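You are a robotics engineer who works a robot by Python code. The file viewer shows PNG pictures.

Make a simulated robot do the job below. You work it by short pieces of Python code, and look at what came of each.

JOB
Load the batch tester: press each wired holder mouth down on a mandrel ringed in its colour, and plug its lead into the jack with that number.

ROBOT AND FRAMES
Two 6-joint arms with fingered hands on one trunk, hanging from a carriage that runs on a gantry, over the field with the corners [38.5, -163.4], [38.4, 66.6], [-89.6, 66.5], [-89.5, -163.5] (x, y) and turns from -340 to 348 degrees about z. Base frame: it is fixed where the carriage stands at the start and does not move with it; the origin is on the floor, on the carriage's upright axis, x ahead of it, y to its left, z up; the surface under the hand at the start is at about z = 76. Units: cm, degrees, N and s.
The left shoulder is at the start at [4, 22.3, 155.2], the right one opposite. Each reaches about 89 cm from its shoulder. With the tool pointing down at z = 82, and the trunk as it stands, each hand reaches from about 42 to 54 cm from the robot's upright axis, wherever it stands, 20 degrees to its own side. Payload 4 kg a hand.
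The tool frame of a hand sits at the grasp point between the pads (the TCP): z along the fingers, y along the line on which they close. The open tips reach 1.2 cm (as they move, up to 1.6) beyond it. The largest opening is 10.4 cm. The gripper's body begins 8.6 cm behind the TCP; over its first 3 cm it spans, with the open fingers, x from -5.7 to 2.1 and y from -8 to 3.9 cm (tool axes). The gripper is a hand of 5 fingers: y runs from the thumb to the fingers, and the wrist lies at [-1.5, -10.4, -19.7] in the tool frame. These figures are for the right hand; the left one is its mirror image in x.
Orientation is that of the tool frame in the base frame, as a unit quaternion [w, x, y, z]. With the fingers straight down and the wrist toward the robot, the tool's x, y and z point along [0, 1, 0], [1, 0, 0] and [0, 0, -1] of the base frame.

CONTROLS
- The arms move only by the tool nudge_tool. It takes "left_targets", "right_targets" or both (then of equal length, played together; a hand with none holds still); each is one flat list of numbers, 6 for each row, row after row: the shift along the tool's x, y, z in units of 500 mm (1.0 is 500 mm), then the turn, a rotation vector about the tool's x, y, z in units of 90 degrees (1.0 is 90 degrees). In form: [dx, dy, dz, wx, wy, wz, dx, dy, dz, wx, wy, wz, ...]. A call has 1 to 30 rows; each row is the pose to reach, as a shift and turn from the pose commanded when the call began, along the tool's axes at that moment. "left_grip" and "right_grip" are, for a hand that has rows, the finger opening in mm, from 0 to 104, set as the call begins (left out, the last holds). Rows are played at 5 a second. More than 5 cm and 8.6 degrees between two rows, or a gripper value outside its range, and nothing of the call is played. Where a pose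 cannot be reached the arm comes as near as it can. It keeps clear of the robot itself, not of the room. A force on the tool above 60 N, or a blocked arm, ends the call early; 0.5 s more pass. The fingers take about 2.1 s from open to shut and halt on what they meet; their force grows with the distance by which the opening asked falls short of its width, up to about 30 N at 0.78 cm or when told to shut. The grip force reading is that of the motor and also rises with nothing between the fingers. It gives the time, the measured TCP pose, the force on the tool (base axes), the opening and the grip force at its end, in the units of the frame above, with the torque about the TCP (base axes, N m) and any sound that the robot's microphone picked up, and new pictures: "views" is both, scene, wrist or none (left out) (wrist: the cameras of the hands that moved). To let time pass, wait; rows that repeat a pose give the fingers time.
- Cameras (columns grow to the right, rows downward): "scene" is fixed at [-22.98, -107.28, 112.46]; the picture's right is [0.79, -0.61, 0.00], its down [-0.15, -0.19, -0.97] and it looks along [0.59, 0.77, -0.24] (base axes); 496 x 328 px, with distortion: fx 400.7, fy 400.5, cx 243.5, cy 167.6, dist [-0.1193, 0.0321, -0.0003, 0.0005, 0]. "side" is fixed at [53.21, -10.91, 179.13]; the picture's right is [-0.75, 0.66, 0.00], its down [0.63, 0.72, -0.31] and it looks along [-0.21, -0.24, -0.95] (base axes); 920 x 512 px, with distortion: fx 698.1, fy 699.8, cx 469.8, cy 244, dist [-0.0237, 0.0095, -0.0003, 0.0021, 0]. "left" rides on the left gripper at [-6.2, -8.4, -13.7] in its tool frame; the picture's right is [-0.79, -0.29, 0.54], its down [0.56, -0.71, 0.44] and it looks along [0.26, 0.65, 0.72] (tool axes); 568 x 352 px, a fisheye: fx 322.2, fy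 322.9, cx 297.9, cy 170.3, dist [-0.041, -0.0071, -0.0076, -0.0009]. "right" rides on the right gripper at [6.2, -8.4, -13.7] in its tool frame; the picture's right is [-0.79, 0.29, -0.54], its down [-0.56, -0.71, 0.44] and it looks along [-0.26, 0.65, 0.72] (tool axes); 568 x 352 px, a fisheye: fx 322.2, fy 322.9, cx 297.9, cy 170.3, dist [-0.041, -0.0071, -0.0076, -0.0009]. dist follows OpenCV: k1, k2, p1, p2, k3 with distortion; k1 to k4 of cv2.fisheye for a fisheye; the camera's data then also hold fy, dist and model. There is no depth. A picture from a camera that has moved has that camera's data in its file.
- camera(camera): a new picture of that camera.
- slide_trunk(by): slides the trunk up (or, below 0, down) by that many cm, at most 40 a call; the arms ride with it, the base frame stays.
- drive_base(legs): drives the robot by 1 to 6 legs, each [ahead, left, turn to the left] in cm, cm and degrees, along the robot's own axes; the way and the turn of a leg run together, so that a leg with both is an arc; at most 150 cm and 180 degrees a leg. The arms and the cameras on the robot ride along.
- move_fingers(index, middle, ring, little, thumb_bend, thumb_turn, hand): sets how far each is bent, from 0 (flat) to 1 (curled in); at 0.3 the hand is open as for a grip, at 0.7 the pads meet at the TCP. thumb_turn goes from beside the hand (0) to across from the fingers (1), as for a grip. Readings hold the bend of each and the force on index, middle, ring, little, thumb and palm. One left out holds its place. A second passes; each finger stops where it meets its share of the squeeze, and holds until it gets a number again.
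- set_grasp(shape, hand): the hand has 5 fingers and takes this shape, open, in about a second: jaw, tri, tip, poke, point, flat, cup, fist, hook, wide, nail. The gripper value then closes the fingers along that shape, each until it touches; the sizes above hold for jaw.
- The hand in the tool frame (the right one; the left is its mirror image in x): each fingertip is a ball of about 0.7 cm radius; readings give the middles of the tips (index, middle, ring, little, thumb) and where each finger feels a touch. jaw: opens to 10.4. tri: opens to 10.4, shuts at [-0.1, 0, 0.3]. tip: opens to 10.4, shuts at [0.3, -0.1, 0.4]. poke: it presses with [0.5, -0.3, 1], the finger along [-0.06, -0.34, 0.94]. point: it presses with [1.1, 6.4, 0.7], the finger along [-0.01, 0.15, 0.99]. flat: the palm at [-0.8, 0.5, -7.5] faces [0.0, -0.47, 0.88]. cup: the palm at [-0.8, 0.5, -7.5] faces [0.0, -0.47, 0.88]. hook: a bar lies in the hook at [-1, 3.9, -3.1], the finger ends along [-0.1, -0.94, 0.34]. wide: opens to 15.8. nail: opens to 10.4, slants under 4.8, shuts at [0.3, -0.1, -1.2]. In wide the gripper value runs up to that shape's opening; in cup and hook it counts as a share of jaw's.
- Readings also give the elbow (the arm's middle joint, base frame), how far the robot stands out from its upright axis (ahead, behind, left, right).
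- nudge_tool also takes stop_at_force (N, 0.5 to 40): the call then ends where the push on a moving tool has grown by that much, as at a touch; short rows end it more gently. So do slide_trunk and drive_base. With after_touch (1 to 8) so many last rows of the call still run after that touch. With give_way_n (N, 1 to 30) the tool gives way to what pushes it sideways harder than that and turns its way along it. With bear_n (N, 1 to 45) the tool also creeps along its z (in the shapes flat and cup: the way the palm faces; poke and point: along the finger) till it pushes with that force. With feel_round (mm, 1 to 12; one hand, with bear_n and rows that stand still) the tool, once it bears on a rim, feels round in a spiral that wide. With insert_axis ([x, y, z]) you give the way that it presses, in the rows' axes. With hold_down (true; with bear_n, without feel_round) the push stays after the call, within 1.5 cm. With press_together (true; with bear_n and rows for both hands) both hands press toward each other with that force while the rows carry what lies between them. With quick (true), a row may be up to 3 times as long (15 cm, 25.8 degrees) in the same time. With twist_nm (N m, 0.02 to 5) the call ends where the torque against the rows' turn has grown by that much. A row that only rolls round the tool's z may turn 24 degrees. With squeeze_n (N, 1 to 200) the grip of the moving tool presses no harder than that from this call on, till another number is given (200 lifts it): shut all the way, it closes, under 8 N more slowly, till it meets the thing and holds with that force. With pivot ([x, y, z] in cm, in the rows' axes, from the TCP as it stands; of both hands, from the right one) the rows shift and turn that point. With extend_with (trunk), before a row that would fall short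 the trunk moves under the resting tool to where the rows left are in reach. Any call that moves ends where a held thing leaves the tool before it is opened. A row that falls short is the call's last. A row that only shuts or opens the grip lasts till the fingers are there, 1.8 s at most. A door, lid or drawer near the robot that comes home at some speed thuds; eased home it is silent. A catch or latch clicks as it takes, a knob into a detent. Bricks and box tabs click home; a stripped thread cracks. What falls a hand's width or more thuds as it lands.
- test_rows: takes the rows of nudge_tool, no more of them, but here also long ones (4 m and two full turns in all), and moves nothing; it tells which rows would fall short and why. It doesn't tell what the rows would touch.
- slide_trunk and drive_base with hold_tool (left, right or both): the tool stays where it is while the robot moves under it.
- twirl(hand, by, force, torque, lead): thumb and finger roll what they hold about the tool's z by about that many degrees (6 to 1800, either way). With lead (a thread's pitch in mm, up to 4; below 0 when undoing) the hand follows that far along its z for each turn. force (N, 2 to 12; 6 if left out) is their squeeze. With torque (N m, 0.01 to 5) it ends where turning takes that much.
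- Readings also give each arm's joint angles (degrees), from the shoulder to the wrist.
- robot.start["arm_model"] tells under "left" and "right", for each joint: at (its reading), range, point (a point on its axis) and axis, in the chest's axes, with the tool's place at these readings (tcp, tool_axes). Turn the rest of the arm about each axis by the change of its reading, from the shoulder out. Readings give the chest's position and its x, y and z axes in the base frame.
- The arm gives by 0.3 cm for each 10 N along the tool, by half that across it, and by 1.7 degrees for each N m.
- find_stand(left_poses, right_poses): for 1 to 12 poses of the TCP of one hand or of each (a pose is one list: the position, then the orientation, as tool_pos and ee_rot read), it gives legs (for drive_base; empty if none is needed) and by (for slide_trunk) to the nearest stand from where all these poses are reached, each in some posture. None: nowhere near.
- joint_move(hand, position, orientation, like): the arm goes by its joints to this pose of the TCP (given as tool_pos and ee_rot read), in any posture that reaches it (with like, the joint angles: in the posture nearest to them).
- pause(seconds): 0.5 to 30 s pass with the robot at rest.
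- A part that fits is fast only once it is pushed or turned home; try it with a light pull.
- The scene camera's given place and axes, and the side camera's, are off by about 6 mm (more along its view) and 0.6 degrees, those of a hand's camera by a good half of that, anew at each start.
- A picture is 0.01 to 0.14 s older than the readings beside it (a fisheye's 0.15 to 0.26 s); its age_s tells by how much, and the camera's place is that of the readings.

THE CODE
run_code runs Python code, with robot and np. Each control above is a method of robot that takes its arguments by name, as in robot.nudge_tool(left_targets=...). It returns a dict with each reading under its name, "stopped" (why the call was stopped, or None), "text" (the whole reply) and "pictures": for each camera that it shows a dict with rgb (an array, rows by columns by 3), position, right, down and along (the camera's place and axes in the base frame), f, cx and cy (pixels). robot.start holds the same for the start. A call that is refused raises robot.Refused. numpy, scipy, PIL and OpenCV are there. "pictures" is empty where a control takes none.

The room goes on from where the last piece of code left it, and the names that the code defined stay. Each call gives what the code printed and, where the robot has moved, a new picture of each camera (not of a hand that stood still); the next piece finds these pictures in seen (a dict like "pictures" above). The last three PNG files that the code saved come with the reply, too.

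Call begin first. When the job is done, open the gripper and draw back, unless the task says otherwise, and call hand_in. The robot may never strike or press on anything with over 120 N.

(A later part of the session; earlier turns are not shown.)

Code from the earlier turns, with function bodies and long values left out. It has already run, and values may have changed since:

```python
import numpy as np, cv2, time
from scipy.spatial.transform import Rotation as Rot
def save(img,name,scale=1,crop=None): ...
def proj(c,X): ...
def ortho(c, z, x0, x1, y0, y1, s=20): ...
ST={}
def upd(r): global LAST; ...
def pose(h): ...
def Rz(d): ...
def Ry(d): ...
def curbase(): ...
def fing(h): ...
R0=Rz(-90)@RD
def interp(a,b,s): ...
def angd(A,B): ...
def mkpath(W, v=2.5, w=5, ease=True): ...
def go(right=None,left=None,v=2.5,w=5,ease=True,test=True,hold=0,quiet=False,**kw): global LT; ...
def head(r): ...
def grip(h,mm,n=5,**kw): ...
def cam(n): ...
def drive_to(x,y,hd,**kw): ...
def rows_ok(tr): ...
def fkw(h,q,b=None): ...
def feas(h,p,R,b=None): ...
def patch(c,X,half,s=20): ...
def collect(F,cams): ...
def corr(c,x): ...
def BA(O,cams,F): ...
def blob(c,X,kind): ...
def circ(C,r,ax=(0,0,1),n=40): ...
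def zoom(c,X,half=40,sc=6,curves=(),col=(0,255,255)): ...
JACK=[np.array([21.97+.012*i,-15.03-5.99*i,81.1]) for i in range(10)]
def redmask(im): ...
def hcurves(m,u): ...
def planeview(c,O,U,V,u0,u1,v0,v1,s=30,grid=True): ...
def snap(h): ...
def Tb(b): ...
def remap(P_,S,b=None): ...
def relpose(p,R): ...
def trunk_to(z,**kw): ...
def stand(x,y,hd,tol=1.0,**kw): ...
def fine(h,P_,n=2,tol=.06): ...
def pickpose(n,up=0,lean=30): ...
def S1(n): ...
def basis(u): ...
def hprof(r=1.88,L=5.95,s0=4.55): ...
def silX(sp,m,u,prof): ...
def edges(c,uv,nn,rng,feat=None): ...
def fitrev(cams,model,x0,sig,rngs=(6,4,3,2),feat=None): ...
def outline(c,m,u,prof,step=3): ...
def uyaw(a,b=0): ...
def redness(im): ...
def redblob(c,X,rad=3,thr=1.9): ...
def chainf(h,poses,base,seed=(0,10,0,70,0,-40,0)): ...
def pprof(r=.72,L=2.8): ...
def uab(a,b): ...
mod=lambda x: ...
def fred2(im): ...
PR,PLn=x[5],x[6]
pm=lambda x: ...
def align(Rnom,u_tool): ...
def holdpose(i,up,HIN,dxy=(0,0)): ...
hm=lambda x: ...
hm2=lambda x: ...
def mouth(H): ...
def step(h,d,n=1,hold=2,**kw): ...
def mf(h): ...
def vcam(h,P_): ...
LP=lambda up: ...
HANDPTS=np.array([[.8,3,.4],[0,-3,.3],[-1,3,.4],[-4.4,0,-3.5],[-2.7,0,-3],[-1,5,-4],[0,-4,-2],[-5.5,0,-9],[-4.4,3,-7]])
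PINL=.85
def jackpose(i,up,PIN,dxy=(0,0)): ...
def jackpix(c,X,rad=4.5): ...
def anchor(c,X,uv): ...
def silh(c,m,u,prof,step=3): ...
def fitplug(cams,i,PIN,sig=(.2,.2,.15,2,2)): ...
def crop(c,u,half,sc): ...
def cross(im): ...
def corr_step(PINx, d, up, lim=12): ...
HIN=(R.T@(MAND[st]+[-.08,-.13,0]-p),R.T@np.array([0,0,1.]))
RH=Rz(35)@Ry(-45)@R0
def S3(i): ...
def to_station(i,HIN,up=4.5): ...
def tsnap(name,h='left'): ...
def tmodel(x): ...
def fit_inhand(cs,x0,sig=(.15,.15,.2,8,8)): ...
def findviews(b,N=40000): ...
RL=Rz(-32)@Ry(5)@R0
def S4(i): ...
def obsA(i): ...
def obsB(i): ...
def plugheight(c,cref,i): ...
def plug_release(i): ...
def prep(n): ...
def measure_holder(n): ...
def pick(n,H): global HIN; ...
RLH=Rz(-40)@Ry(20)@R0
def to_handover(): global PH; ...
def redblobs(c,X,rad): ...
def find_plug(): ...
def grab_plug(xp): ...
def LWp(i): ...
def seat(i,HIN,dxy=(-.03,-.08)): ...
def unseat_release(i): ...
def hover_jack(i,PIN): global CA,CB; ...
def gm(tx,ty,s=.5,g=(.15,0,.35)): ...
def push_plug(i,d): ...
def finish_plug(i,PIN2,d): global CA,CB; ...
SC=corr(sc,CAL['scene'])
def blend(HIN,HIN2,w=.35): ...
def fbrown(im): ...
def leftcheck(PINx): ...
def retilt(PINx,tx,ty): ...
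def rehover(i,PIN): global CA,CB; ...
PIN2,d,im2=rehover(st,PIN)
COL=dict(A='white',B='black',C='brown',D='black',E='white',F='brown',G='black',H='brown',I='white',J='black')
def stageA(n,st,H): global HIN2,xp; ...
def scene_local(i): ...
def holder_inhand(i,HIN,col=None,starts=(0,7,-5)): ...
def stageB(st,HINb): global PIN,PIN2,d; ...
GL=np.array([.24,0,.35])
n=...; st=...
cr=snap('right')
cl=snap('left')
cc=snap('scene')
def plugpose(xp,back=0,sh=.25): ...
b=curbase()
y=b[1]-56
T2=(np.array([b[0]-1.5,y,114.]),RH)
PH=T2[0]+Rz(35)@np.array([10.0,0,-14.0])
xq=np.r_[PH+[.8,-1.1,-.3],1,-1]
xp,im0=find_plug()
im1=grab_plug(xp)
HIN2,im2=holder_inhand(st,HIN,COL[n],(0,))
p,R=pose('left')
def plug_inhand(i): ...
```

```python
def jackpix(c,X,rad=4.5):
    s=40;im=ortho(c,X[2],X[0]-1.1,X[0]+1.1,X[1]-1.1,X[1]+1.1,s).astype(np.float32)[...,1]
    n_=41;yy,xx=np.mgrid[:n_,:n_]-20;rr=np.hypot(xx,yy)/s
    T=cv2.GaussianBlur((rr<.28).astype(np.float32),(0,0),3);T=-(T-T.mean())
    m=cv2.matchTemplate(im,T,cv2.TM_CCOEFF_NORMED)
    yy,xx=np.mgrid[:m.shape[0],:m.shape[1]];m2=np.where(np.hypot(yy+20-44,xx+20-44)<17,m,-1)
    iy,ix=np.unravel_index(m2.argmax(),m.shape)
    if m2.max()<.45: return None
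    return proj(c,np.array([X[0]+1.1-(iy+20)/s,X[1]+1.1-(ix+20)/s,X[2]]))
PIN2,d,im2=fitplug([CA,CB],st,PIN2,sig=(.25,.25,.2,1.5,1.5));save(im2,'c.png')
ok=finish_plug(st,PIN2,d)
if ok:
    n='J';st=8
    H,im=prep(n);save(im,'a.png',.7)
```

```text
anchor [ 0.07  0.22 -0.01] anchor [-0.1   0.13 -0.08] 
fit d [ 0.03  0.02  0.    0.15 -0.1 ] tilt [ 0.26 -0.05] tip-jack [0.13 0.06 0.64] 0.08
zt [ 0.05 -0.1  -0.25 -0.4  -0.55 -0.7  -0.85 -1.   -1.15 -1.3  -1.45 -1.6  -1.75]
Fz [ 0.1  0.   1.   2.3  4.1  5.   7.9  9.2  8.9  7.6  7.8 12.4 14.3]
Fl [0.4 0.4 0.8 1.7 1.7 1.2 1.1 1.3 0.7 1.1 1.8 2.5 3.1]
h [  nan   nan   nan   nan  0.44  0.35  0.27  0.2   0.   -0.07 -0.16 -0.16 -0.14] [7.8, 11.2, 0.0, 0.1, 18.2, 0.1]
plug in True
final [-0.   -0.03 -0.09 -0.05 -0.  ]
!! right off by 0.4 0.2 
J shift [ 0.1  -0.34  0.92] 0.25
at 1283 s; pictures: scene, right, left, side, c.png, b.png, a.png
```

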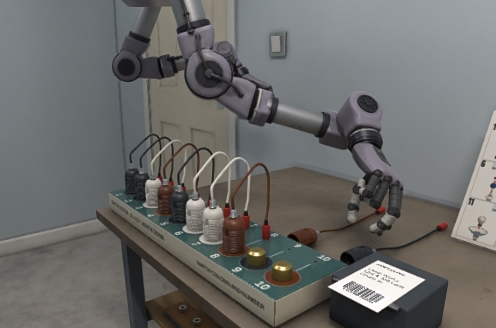

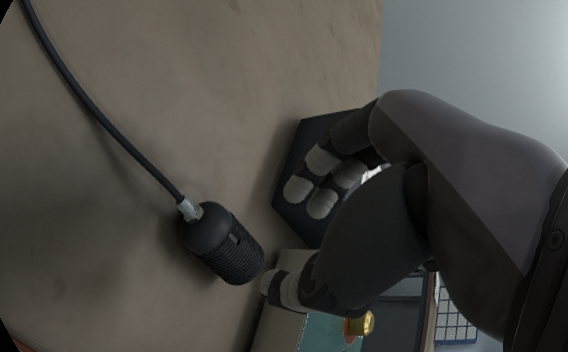

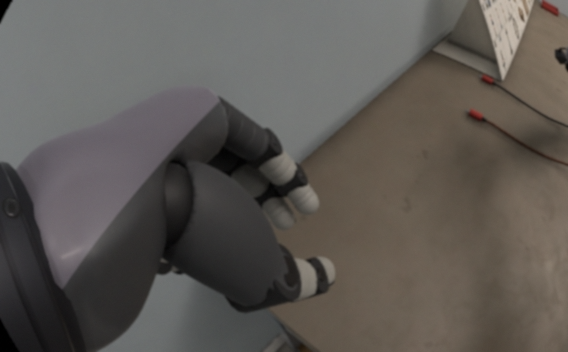

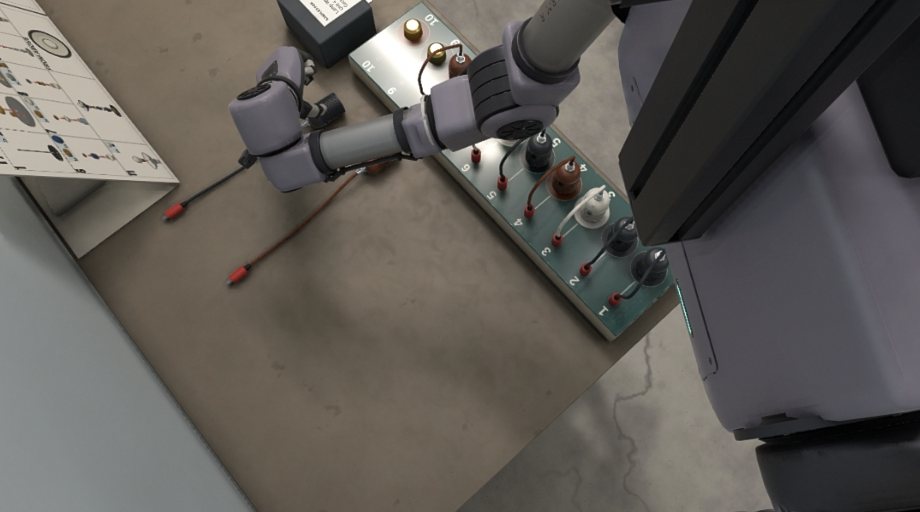

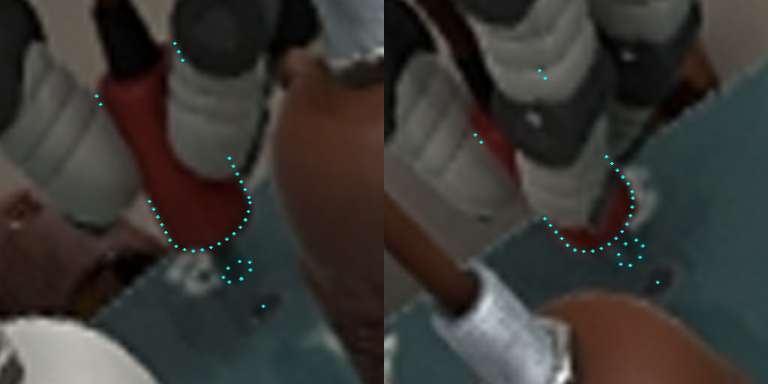

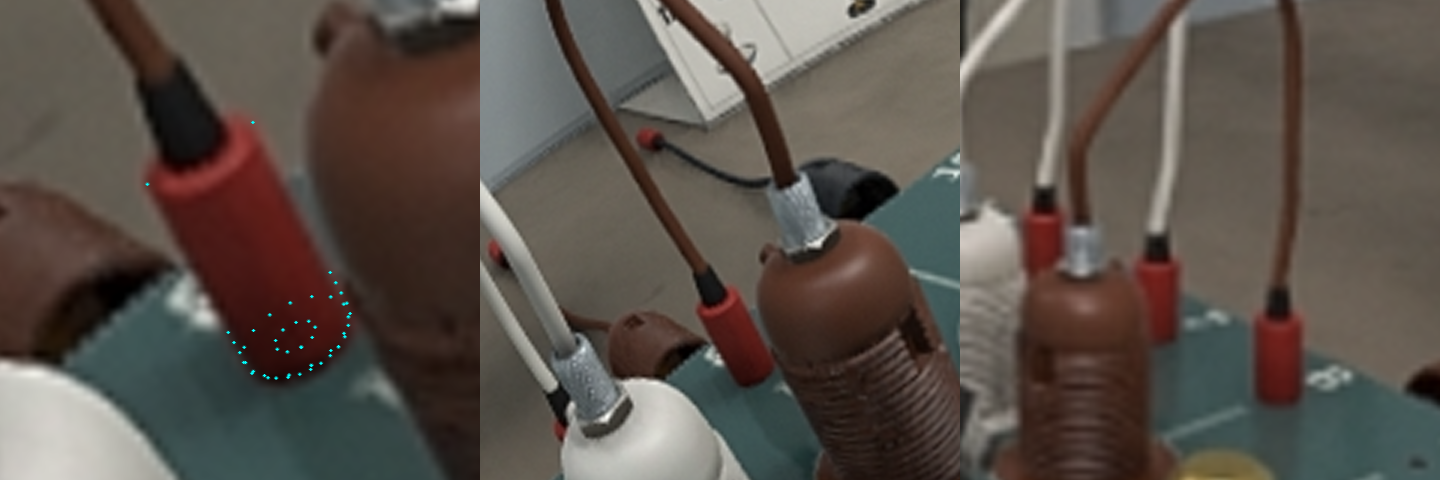

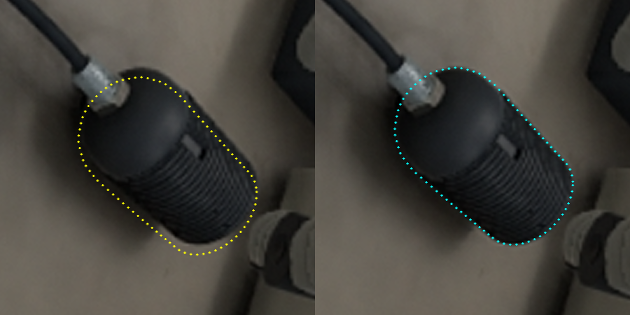

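```python
def plugpose(xp,back=0,sh=.33):
    u=uab(xp[3],xp[4]);Rr=Rot.align_vectors([u],[[0,0,1.]])[0].as_matrix()@RLH
    return (xp[:3]+sh*u-Rr@GL+back*(Rz(-40)@np.array([1,0,.3])),Rr)
stageA(n,st,H)
p,R=pose('left');save(zoom(snap('right'),p+R@np.array([0,0,.8]),30,5),'c.png')
```

```text
at [-0.03  0.1   0.23] [0.6, 0.0, -0.4] [0.0, 0.0, 0.0, 0.1, 0.0, 0.0]
grip 2.96 [8.7, 9.3, 0.0, 0.0, 17.6, 0.0] [[0.56, 1.93, 0.31], [-0.96, 1.79, 0.5], None, None, [-0.04, -1.68, 0.46]]
!! right off by 0.41 0.5 
plug [ 35.08 -64.43  99.68   0.86  -1.79] miss 0.01 off [ 0.83 -1.25 -0.36] 0.04
refit [-0.09  0.12 -0.31  0.66 -0.86] 0.23
plug grip 0.39 [4.9, 10.6, 0.1, 0.0, 14.5, 0.0] [[-0.26, 0.73, 0.16], [0.79, 0.91, 0.51], None, None, [0.1, -0.54, 0.48]]
Traceback (most recent call last):
  File "code96", line 5, in <module>
    stageA(n,st,H)
    ~~~~~~^^^^^^^^
  File "code81", line 6, in stageA
    im1=grab_plug(xp);save(np.hstack([im0,im1]),'a.png',.8)
  File "code66", line 15, in grab_plug
    if not(ff[0]>2 and ff[1]>2 and ff[4]>5 and .4<ST['left_gripper_width']<1.1): save(im,'a.png');raise Halt('odd plug grip')
                                                                                                  ^^^^^^^^^^^^^^^^^^^^^^^^^^^
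Halt: odd plug grip
at 1325 s; pictures: scene, right, left, side, a.png
```

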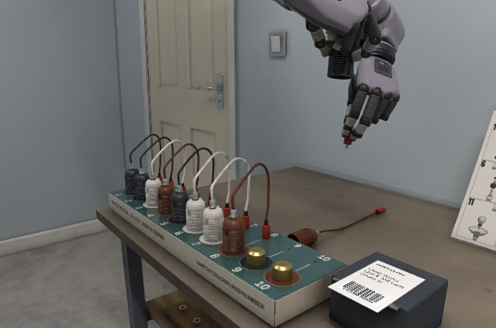

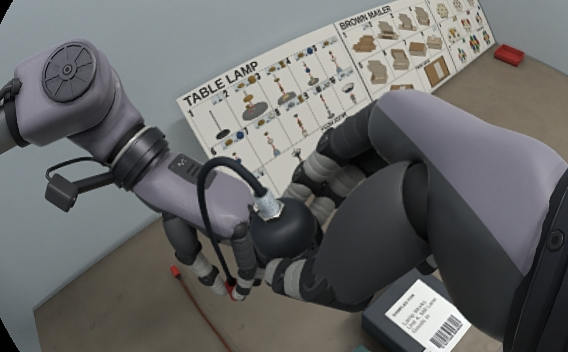

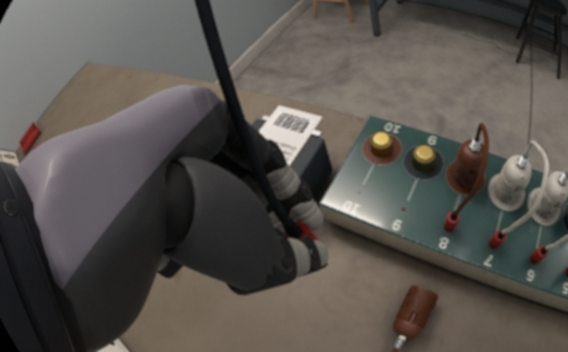

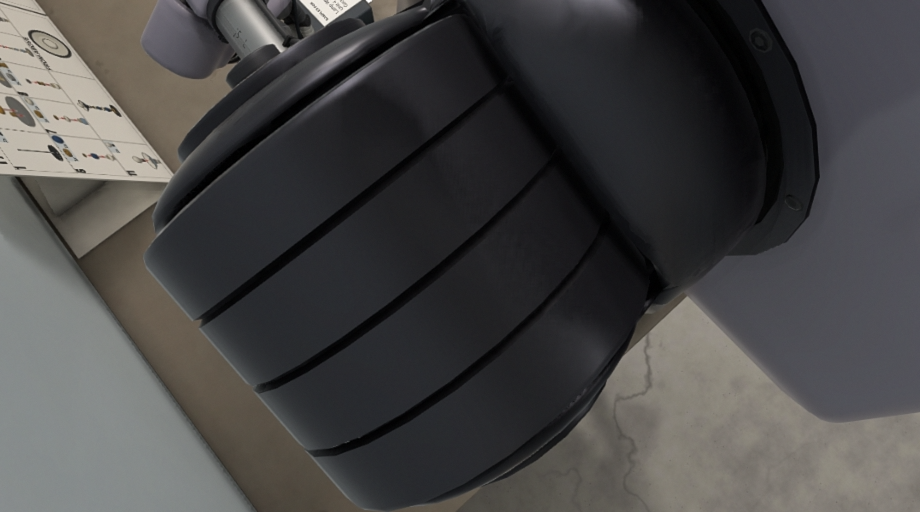

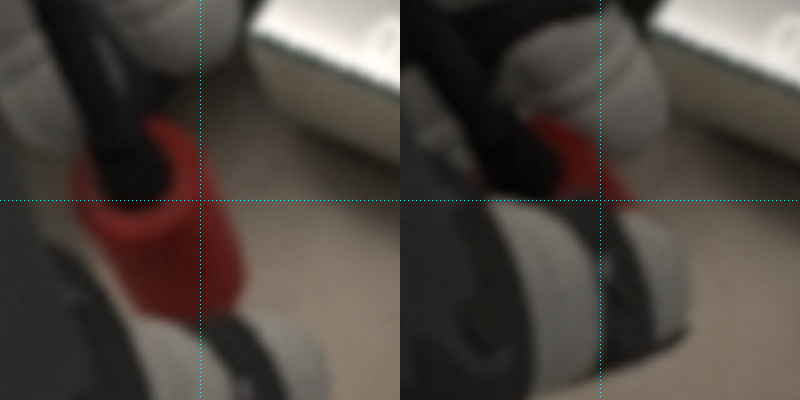

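```python
GL=np.array([.17,0,.35])
grip('left',30,5);p,R=pose('left')
go(left=(p+Rz(-40)@np.array([6,0,3]),RLH),v=1.5);upd(robot.pause(seconds=4))
xp,im0=find_plug();im1=grab_plug(xp);save(np.hstack([im0,im1]),'a.png',.8)
to_station(st,HIN,4.2);HIN2,im2=holder_inhand(st,HIN,COL[n],(0,5));print(HIN,HIN2)
p,R=pose('left');save(np.hstack([im2,zoom(snap('right'),p+R@np.array([0,0,.8]),33,6)]),'b.png',.9)
```

```text
plug [ 35.14 -64.37  99.33   1.37  -2.  ] miss 0.0 off [ 0.89 -1.19 -0.71] 0.16
refit [-0.08  0.03  0.05 -0.01  0.41] 0.04
plug grip 0.28 [7.7, 5.0, 0.0, 0.0, 12.7, 0.0] [[-0.36, 0.74, 0.42], [0.66, 0.64, 0.77], None, None, [0.05, -0.69, 0.35]]
Traceback (most recent call last):
  File "code97", line 5, in <module>
    xp,im0=find_plug();im1=grab_plug(xp);save(np.hstack([im0,im1]),'a.png',.8)
                           ~~~~~~~~~^^^^
  File "code66", line 15, in grab_plug
    if not(ff[0]>2 and ff[1]>2 and ff[4]>5 and .4<ST['left_gripper_width']<1.1): save(im,'a.png');raise Halt('odd plug grip')
                                                                                                  ^^^^^^^^^^^^^^^^^^^^^^^^^^^
Halt: odd plug grip
at 1341 s; pictures: scene, left, side, a.png
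```

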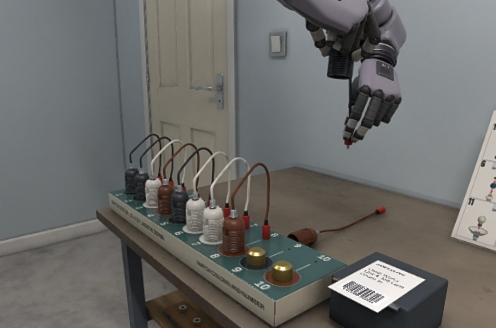

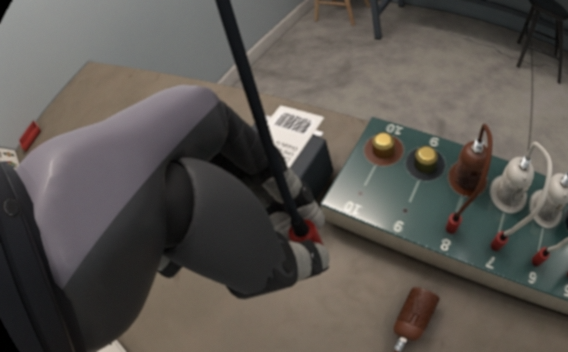

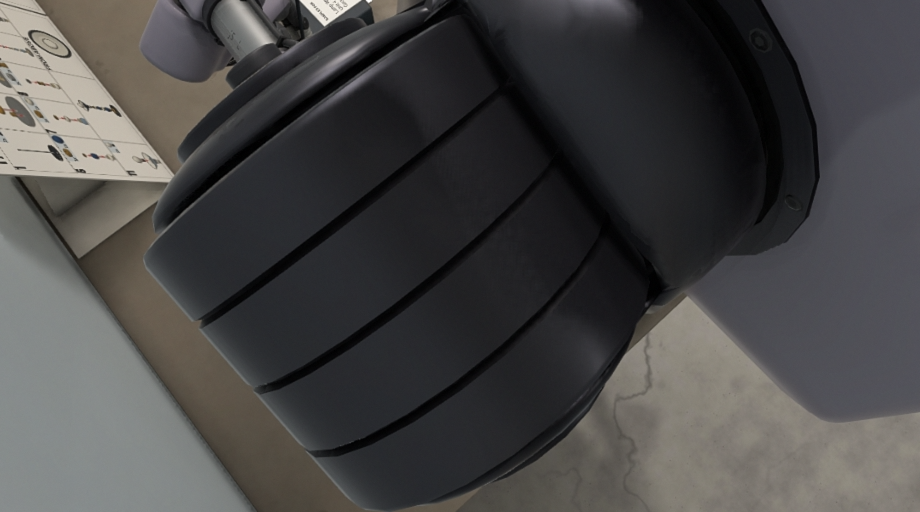

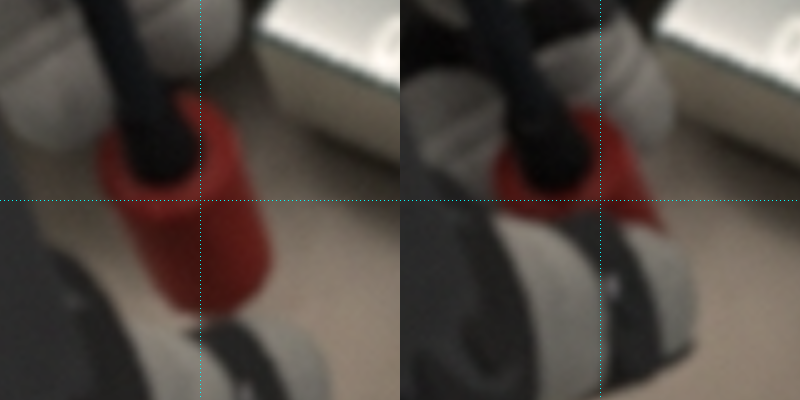

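```python
fing('left')
to_station(st,HIN,4.2);HIN2,im2=holder_inhand(st,HIN,COL[n],(0,5));print(HIN,HIN2)
p,R=pose('left');save(np.hstack([im2,zoom(snap('right'),p+R@np.array([0,0,.8]),33,6)]),'b.png',.9);fing('left')
```

```text
left tri bend [0.65, 0.68, 1.0, 1.0, 0.68, 1.0] ff [7.7, 5.0, 0.0, 0.0, 12.7, 0.0] tips [[-0.55, 0.94, 0.49], [1.01, 1.0, 0.44], [2.72, -0.39, -6.58], [4.33, -0.71, -6.88], [-0.02, -1.2, 0.32]] w 0.28
   0 [ 0.21 -0.08 -0.13  4.42 -2.55] 0.31
   5 [ 0.21 -0.08 -0.13  4.58 -2.55] 0.32
holder fit [ 0.21 -0.08 -0.13  4.42 -2.55] mouth [ 0.35  0.17 -0.11] 0.31
(array([-2.92,  0.01,  2.  ]), array([ 0.86, -0.  , -0.5 ])) (array([-2.82, -0.03,  2.81]), array([ 0.81,  0.07, -0.58]))
left tri bend [0.67, 0.68, 1.0, 1.0, 0.68, 1.0] ff [9.8, 7.1, 0.0, 0.0, 15.9, 0.1] tips [[-0.55, 0.94, 0.49], [0.99, 0.9, 0.41], [2.72, -0.39, -6.58], [4.33, -0.71, -6.88], [-0.02, -1.2, 0.32]] w 0.34
at 1351 s; pictures: scene, right, left, side, b.png
```

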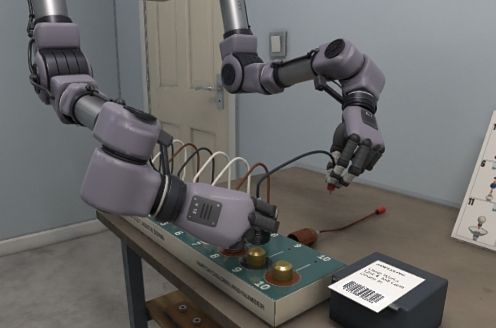

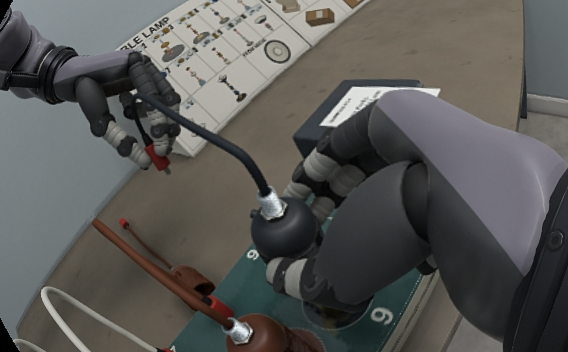

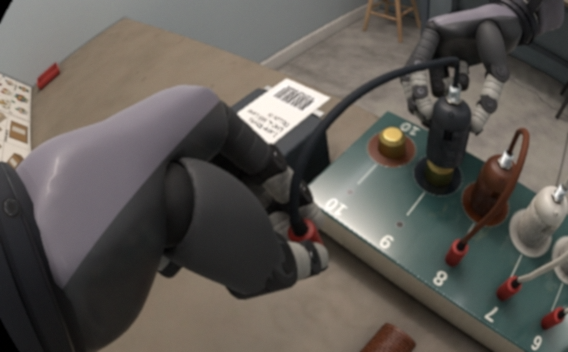

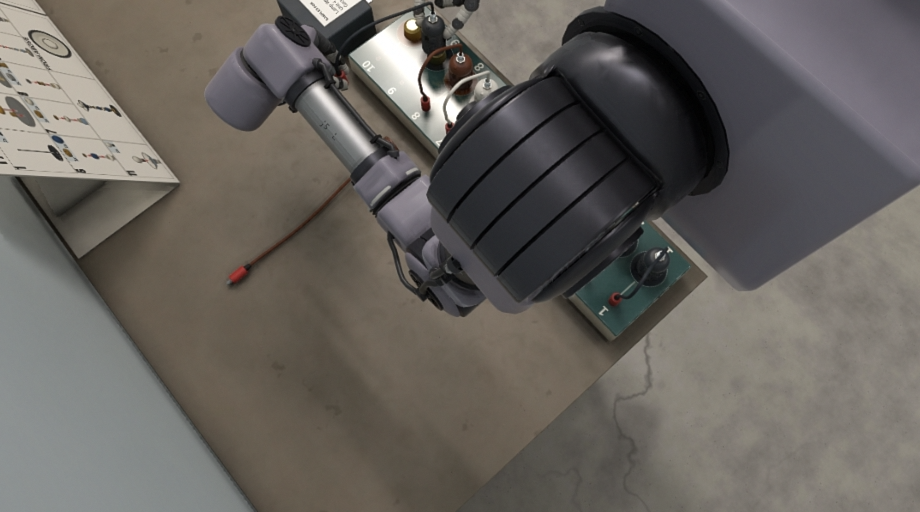

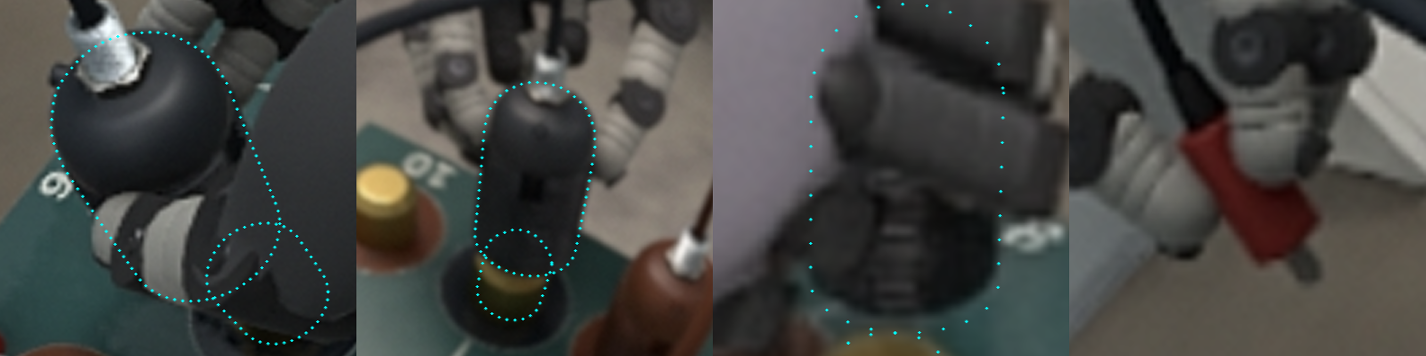

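```python
p,R=obsB(st);print((p+HANDPTS@R.T)[:6])
stageB(st,blend(HIN,HIN2,.45))
```

```text
[[ 10.87 -78.1   87.89]
 [  7.45 -73.27  86.59]
 [  9.85 -78.86  86.62]
 [  3.87 -78.75  86.52]
 [  5.17 -77.9   87.37]
 [  7.87 -81.76  89.94]]
z [ 2.59  2.24  1.8   1.33  0.89  0.72  0.54  0.33  0.2   0.18 -0.05 -0.09]
Fz [-0.4 -0.3 -0.4 -0.2  1.9  3.9  6.4  8.6  6.6  8.3 14.7 17.2]
Flat [0.3 0.1 0.2 1.2 1.7 1.1 1.3 1.2 0.8 0.2 3.2 3.6] end xy [-0.03 -0.3 ] ff [10.9, 9.2, 0.0, 0.0, 19.9, 0.0]
seated True
unloaded [-0.71 -2.57  3.77]
in hand [ 0.55  0.05  0.38  2.16 10.2 ] 0.02
anchor [-0.01  0.05 -0.05] anchor [-0.16  0.22 -0.12] 
fit d [-0.26  0.1   0.02 -0.11 -0.06] tilt [-0.03 -0.01] tip-jack [-0.1   0.23  0.71] 0.04
(array([0.17, 0.02, 0.56]), array([-0.17,  0.03, -0.99])) [[-0.3, 0.61, 0.37], [0.81, 0.58, 0.46], None, None, [0.06, -0.64, 0.32]] [10.7, 9.5, 0.0, 0.0, 14.6, 0.1]
at 1390 s; pictures: scene, right, left, side, a.png, b.png
```

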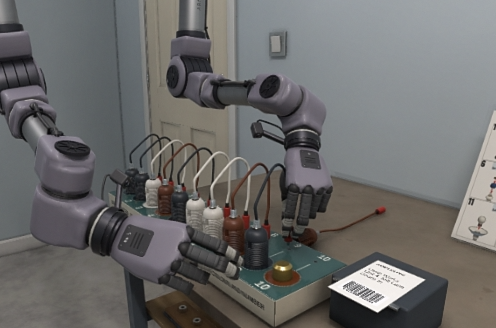

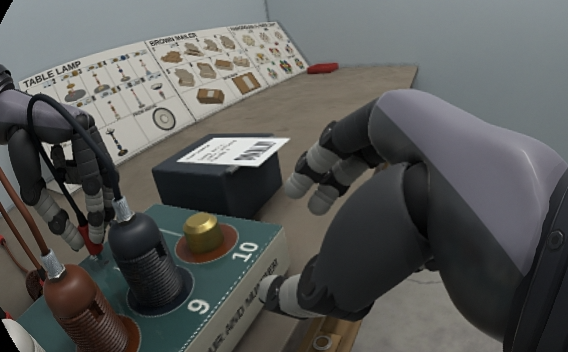

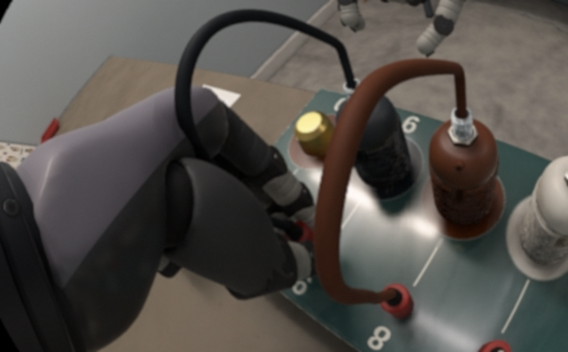

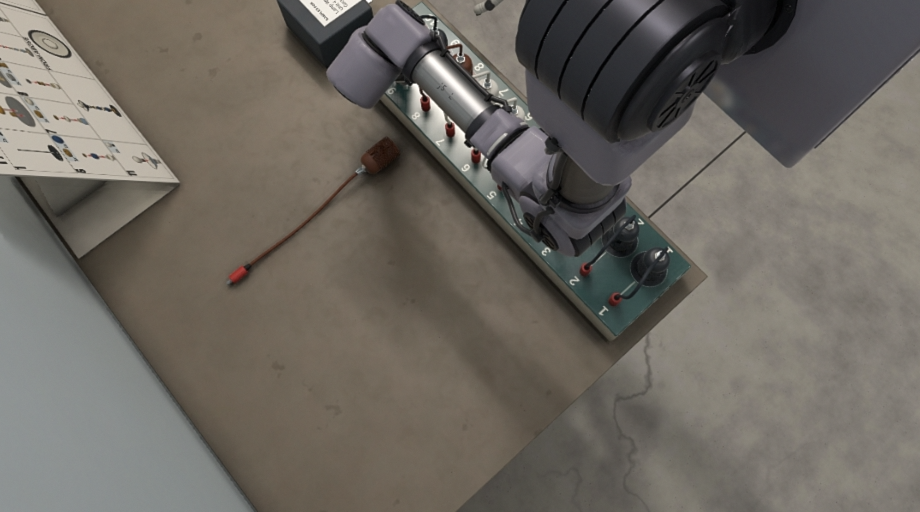

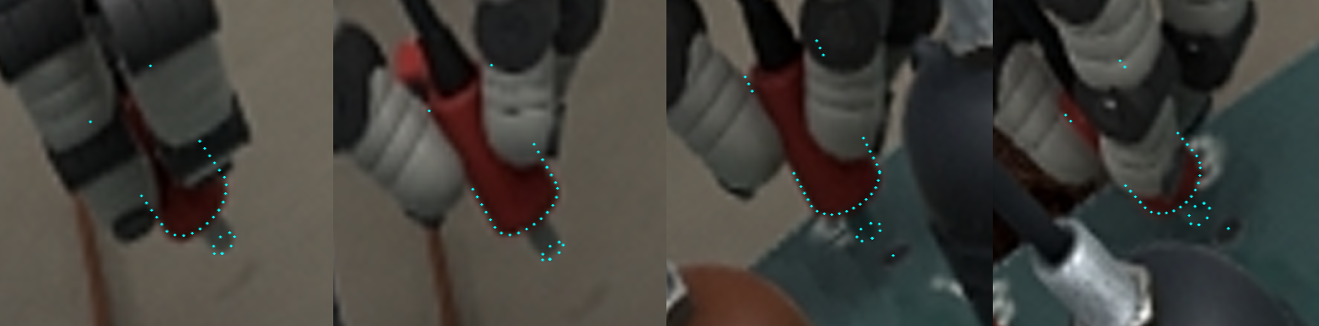

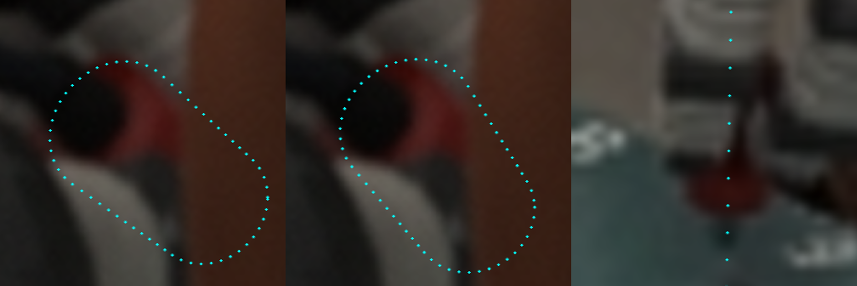

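```python
ok=finish_plug(st,PIN2,d)
print(ok)
if ok:
    n='H';st=9; H,im=prep(n); save(im,'a.png',.7)
```

```text
zt [ 0.05 -0.1  -0.25 -0.4  -0.55 -0.7  -0.85 -1.   -1.15]
Fz [ 0.5  1.7  2.8  5.2  8.2 10.  12.8 14.6 16.2]
Fl [0.8 1.3 0.2 0.8 2.9 3.2 3.4 3.  2.6]
h [ nan  nan  nan 0.65 0.66 0.66 0.68 0.64 0.59] [11.6, 12.9, 0.0, 0.0, 18.2, 0.1]
plug in False
final [ 0.   -0.33  0.6   0.33 -0.02]
False
at 1402 s; pictures: scene, left, side, b.png
```

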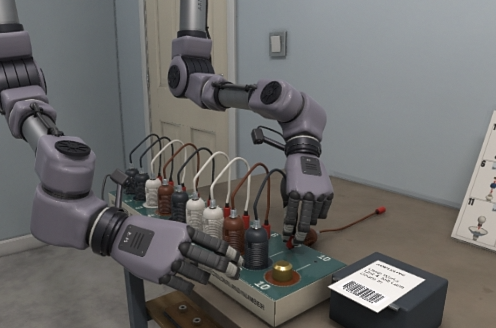

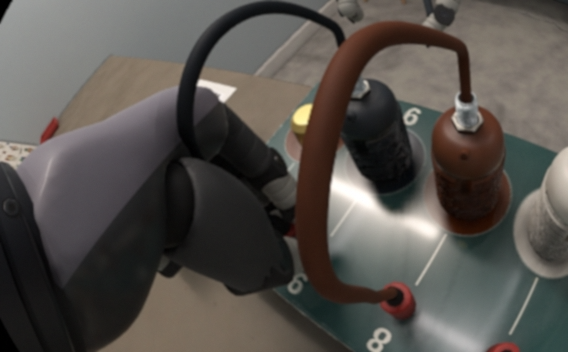

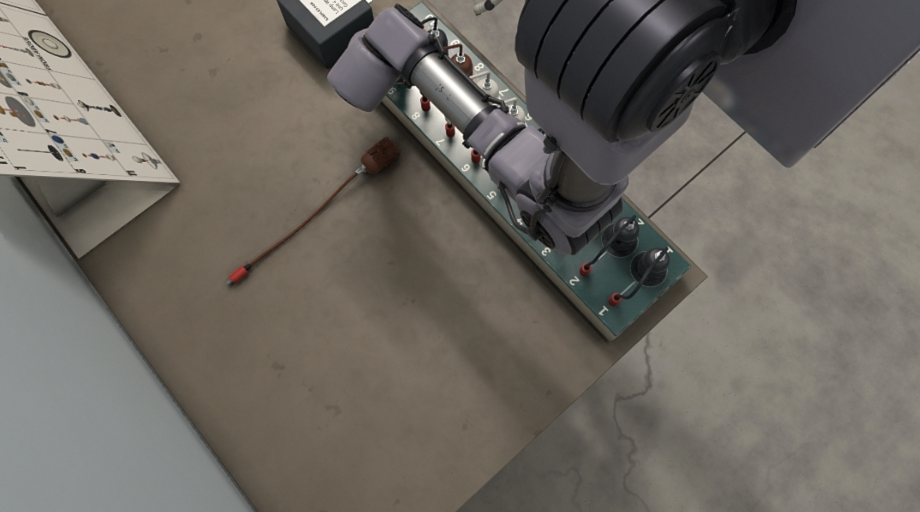

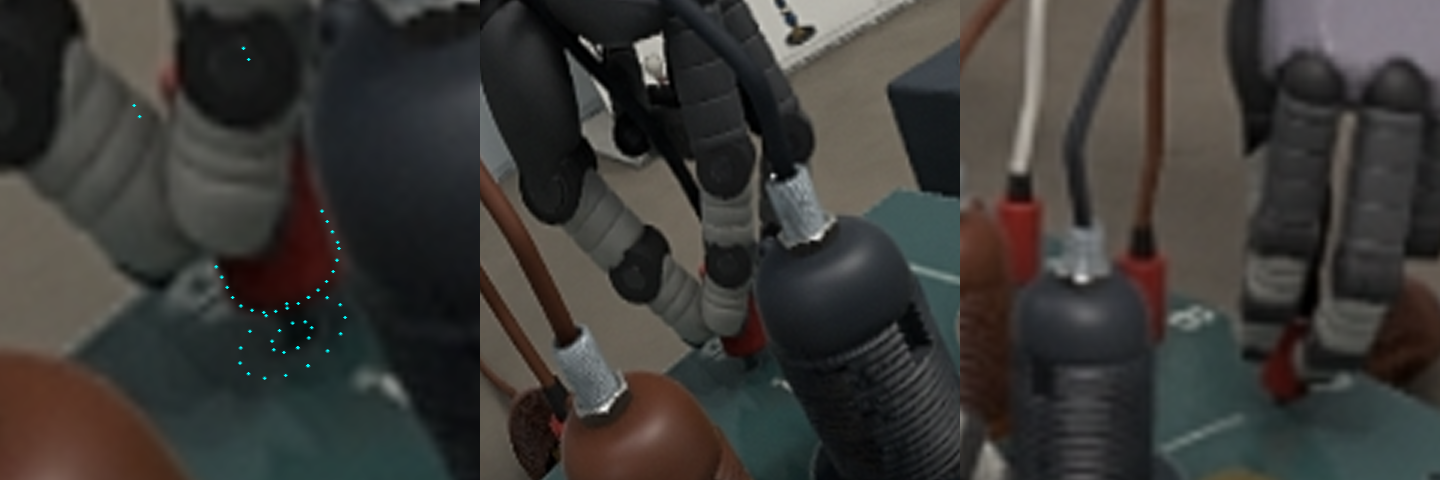

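```python
import inspect
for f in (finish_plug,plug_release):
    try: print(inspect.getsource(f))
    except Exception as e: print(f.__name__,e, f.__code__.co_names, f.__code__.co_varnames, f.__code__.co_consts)
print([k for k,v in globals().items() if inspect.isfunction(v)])
print(pose('left'), JACK[8], PIN2, d)
```

```text
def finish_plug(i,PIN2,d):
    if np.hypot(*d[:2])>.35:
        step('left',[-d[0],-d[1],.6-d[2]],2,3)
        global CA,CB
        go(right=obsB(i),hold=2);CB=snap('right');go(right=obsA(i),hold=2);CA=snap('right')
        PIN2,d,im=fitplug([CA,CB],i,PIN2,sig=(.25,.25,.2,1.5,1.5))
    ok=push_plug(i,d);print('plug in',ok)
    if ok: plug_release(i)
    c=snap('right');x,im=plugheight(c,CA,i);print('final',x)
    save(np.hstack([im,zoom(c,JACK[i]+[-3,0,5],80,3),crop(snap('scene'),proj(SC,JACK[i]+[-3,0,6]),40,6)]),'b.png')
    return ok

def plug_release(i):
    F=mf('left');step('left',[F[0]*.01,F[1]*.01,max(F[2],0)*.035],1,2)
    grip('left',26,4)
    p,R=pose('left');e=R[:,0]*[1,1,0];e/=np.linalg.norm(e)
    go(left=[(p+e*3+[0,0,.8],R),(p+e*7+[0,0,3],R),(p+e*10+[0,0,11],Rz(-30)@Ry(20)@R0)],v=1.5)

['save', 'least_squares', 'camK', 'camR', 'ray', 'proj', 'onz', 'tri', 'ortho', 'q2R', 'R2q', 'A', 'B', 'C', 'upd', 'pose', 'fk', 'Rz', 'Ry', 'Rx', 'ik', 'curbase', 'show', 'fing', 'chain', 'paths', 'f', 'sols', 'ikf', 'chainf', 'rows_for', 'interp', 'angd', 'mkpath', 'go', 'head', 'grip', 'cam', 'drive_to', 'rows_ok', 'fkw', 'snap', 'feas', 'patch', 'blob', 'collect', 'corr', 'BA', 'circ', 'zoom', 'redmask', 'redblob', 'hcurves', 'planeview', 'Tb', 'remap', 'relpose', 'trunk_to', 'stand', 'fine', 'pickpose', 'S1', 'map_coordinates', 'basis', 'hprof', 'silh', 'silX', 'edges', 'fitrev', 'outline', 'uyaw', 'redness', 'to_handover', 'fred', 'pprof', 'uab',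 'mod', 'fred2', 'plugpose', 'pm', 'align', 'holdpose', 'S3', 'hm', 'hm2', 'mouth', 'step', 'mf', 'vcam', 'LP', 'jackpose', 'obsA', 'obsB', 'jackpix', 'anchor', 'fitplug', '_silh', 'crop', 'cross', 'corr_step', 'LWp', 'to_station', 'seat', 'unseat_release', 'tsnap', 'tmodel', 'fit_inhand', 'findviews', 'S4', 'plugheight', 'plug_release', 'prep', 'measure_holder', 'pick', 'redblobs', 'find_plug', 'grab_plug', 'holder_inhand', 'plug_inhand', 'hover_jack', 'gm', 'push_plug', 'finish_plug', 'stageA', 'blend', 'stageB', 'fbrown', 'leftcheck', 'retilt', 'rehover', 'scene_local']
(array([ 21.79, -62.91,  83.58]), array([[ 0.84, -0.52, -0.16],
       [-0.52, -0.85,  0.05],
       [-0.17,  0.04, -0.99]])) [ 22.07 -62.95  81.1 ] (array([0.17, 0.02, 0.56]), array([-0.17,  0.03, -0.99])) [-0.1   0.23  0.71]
at 1402 s; pictures: none, as the robot has not moved
```

```python
print(PINL,PLn,PR,mf('left'),ST['left_finger forces'],ST['left_gripper_width'])
c0=snap('right');s0=snap('scene')
step('left',[0,0,.6],2,2);print(mf('left'))
c1=snap('right');s1=snap('scene')
step('left',[0,0,.9],2,2);print(mf('left'),ST['left_finger forces'],ST['left_gripper_width'])
c2=snap('right');s2=snap('scene')
i=8
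a=np.hstack([zoom(c,JACK[i]+[0,0,1.5],36,6,[circ(JACK[i],.27,n=10)]) for c in (c0,c1,c2)])
b=np.hstack([crop(s,proj(SC,JACK[i]+[0,0,1.5]),18,12) for s in (s0,s1,s2)])
save(np.vstack([a,b]),'a.png')
```

```text
0.85 2.781104418638364 0.7144344914005148 [-0.42  2.53 16.25] [11.6, 12.9, 0.0, 0.0, 18.2, 0.1] 0.25
[0.45 0.45 5.24]
[ 0.17  0.03 -0.27] [8.0, 13.4, 0.0, 0.0, 13.6, 0.0] 0.19
at 1405 s; pictures: scene, left, side, a.png
```

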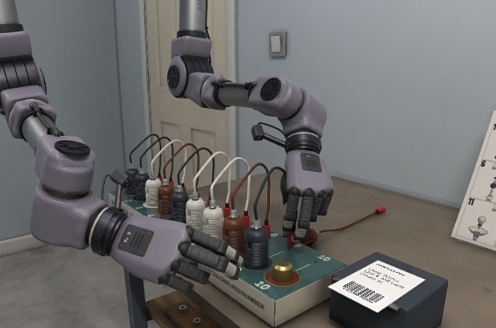

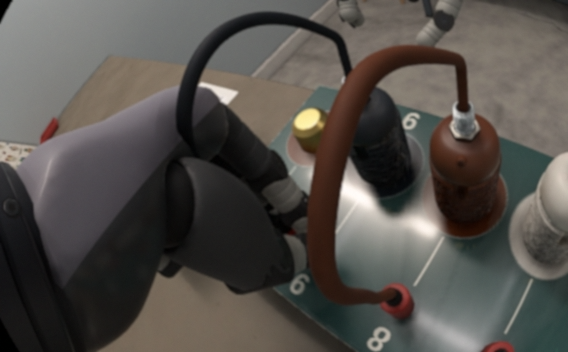

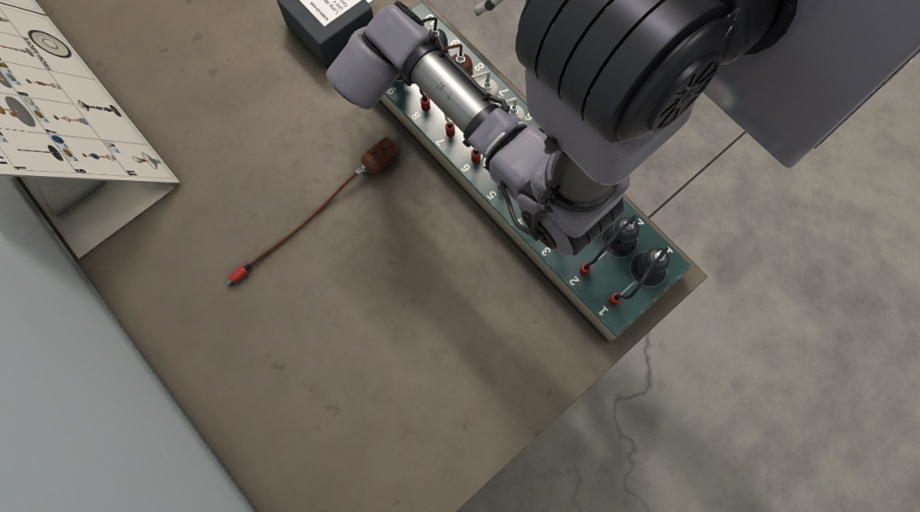

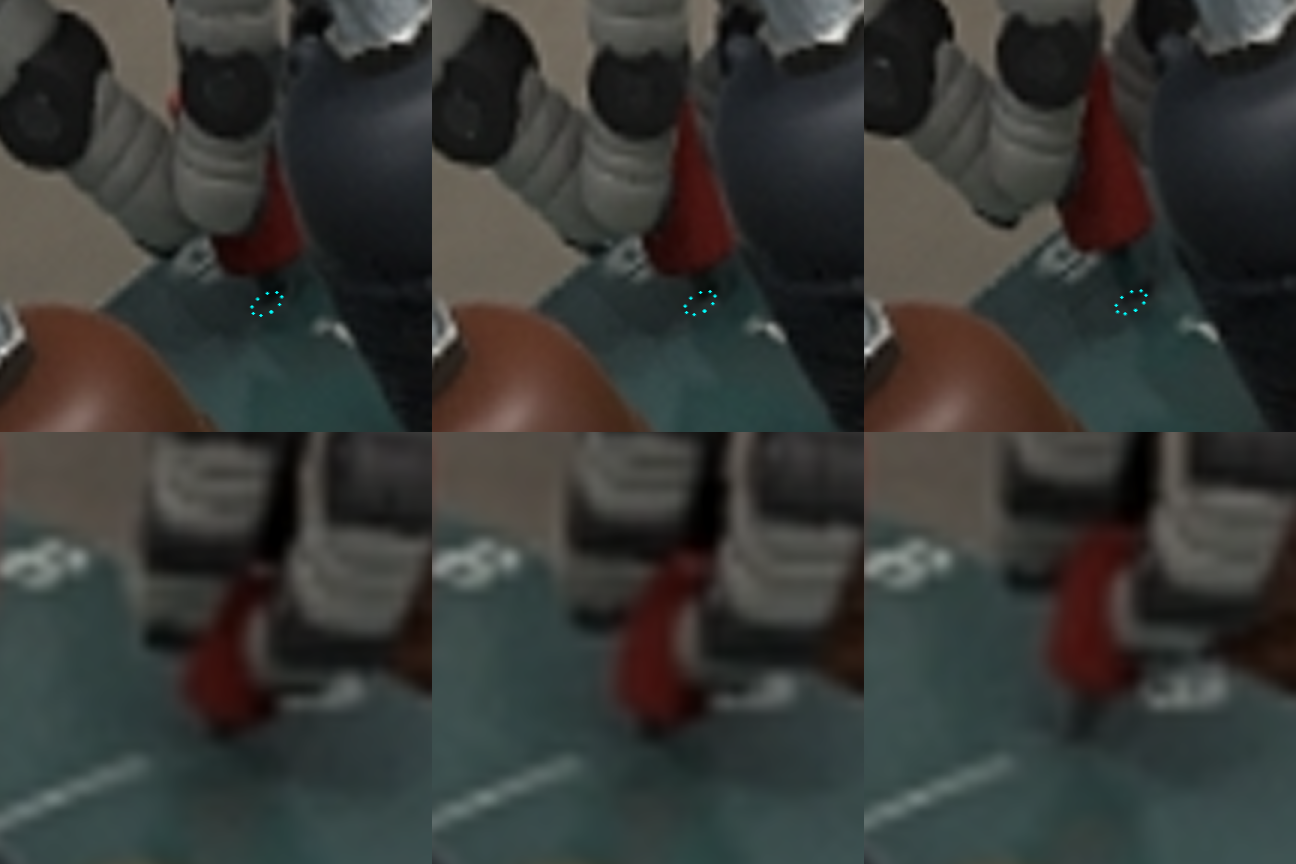

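```python
i=8
CA=snap('right');go(right=obsB(i),hold=2);CB=snap('right');cs_=snap('scene')
PINa,da,im=fitplug([CA,CB],i,PIN2,sig=(.35,.35,.3,10,10))
u=PINa[1];print('tool tilt',np.degrees(np.arcsin(-u[0])),np.degrees(np.arcsin(u[1])),PINa)
save(im,'a.png');save(leftcheck(PINa),'b.png')
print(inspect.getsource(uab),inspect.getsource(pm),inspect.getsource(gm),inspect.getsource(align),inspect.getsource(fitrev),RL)
```

```text
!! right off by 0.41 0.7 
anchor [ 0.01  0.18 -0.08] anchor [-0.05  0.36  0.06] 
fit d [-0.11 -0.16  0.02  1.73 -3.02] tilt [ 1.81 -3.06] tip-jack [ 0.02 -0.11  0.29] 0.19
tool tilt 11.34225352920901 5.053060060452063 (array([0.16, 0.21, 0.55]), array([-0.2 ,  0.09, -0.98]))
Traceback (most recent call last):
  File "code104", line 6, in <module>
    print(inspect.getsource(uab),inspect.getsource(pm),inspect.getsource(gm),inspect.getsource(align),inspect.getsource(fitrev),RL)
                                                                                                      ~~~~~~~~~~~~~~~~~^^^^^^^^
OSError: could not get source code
at 1407 s; pictures: scene, right, side, a.png, b.png
```

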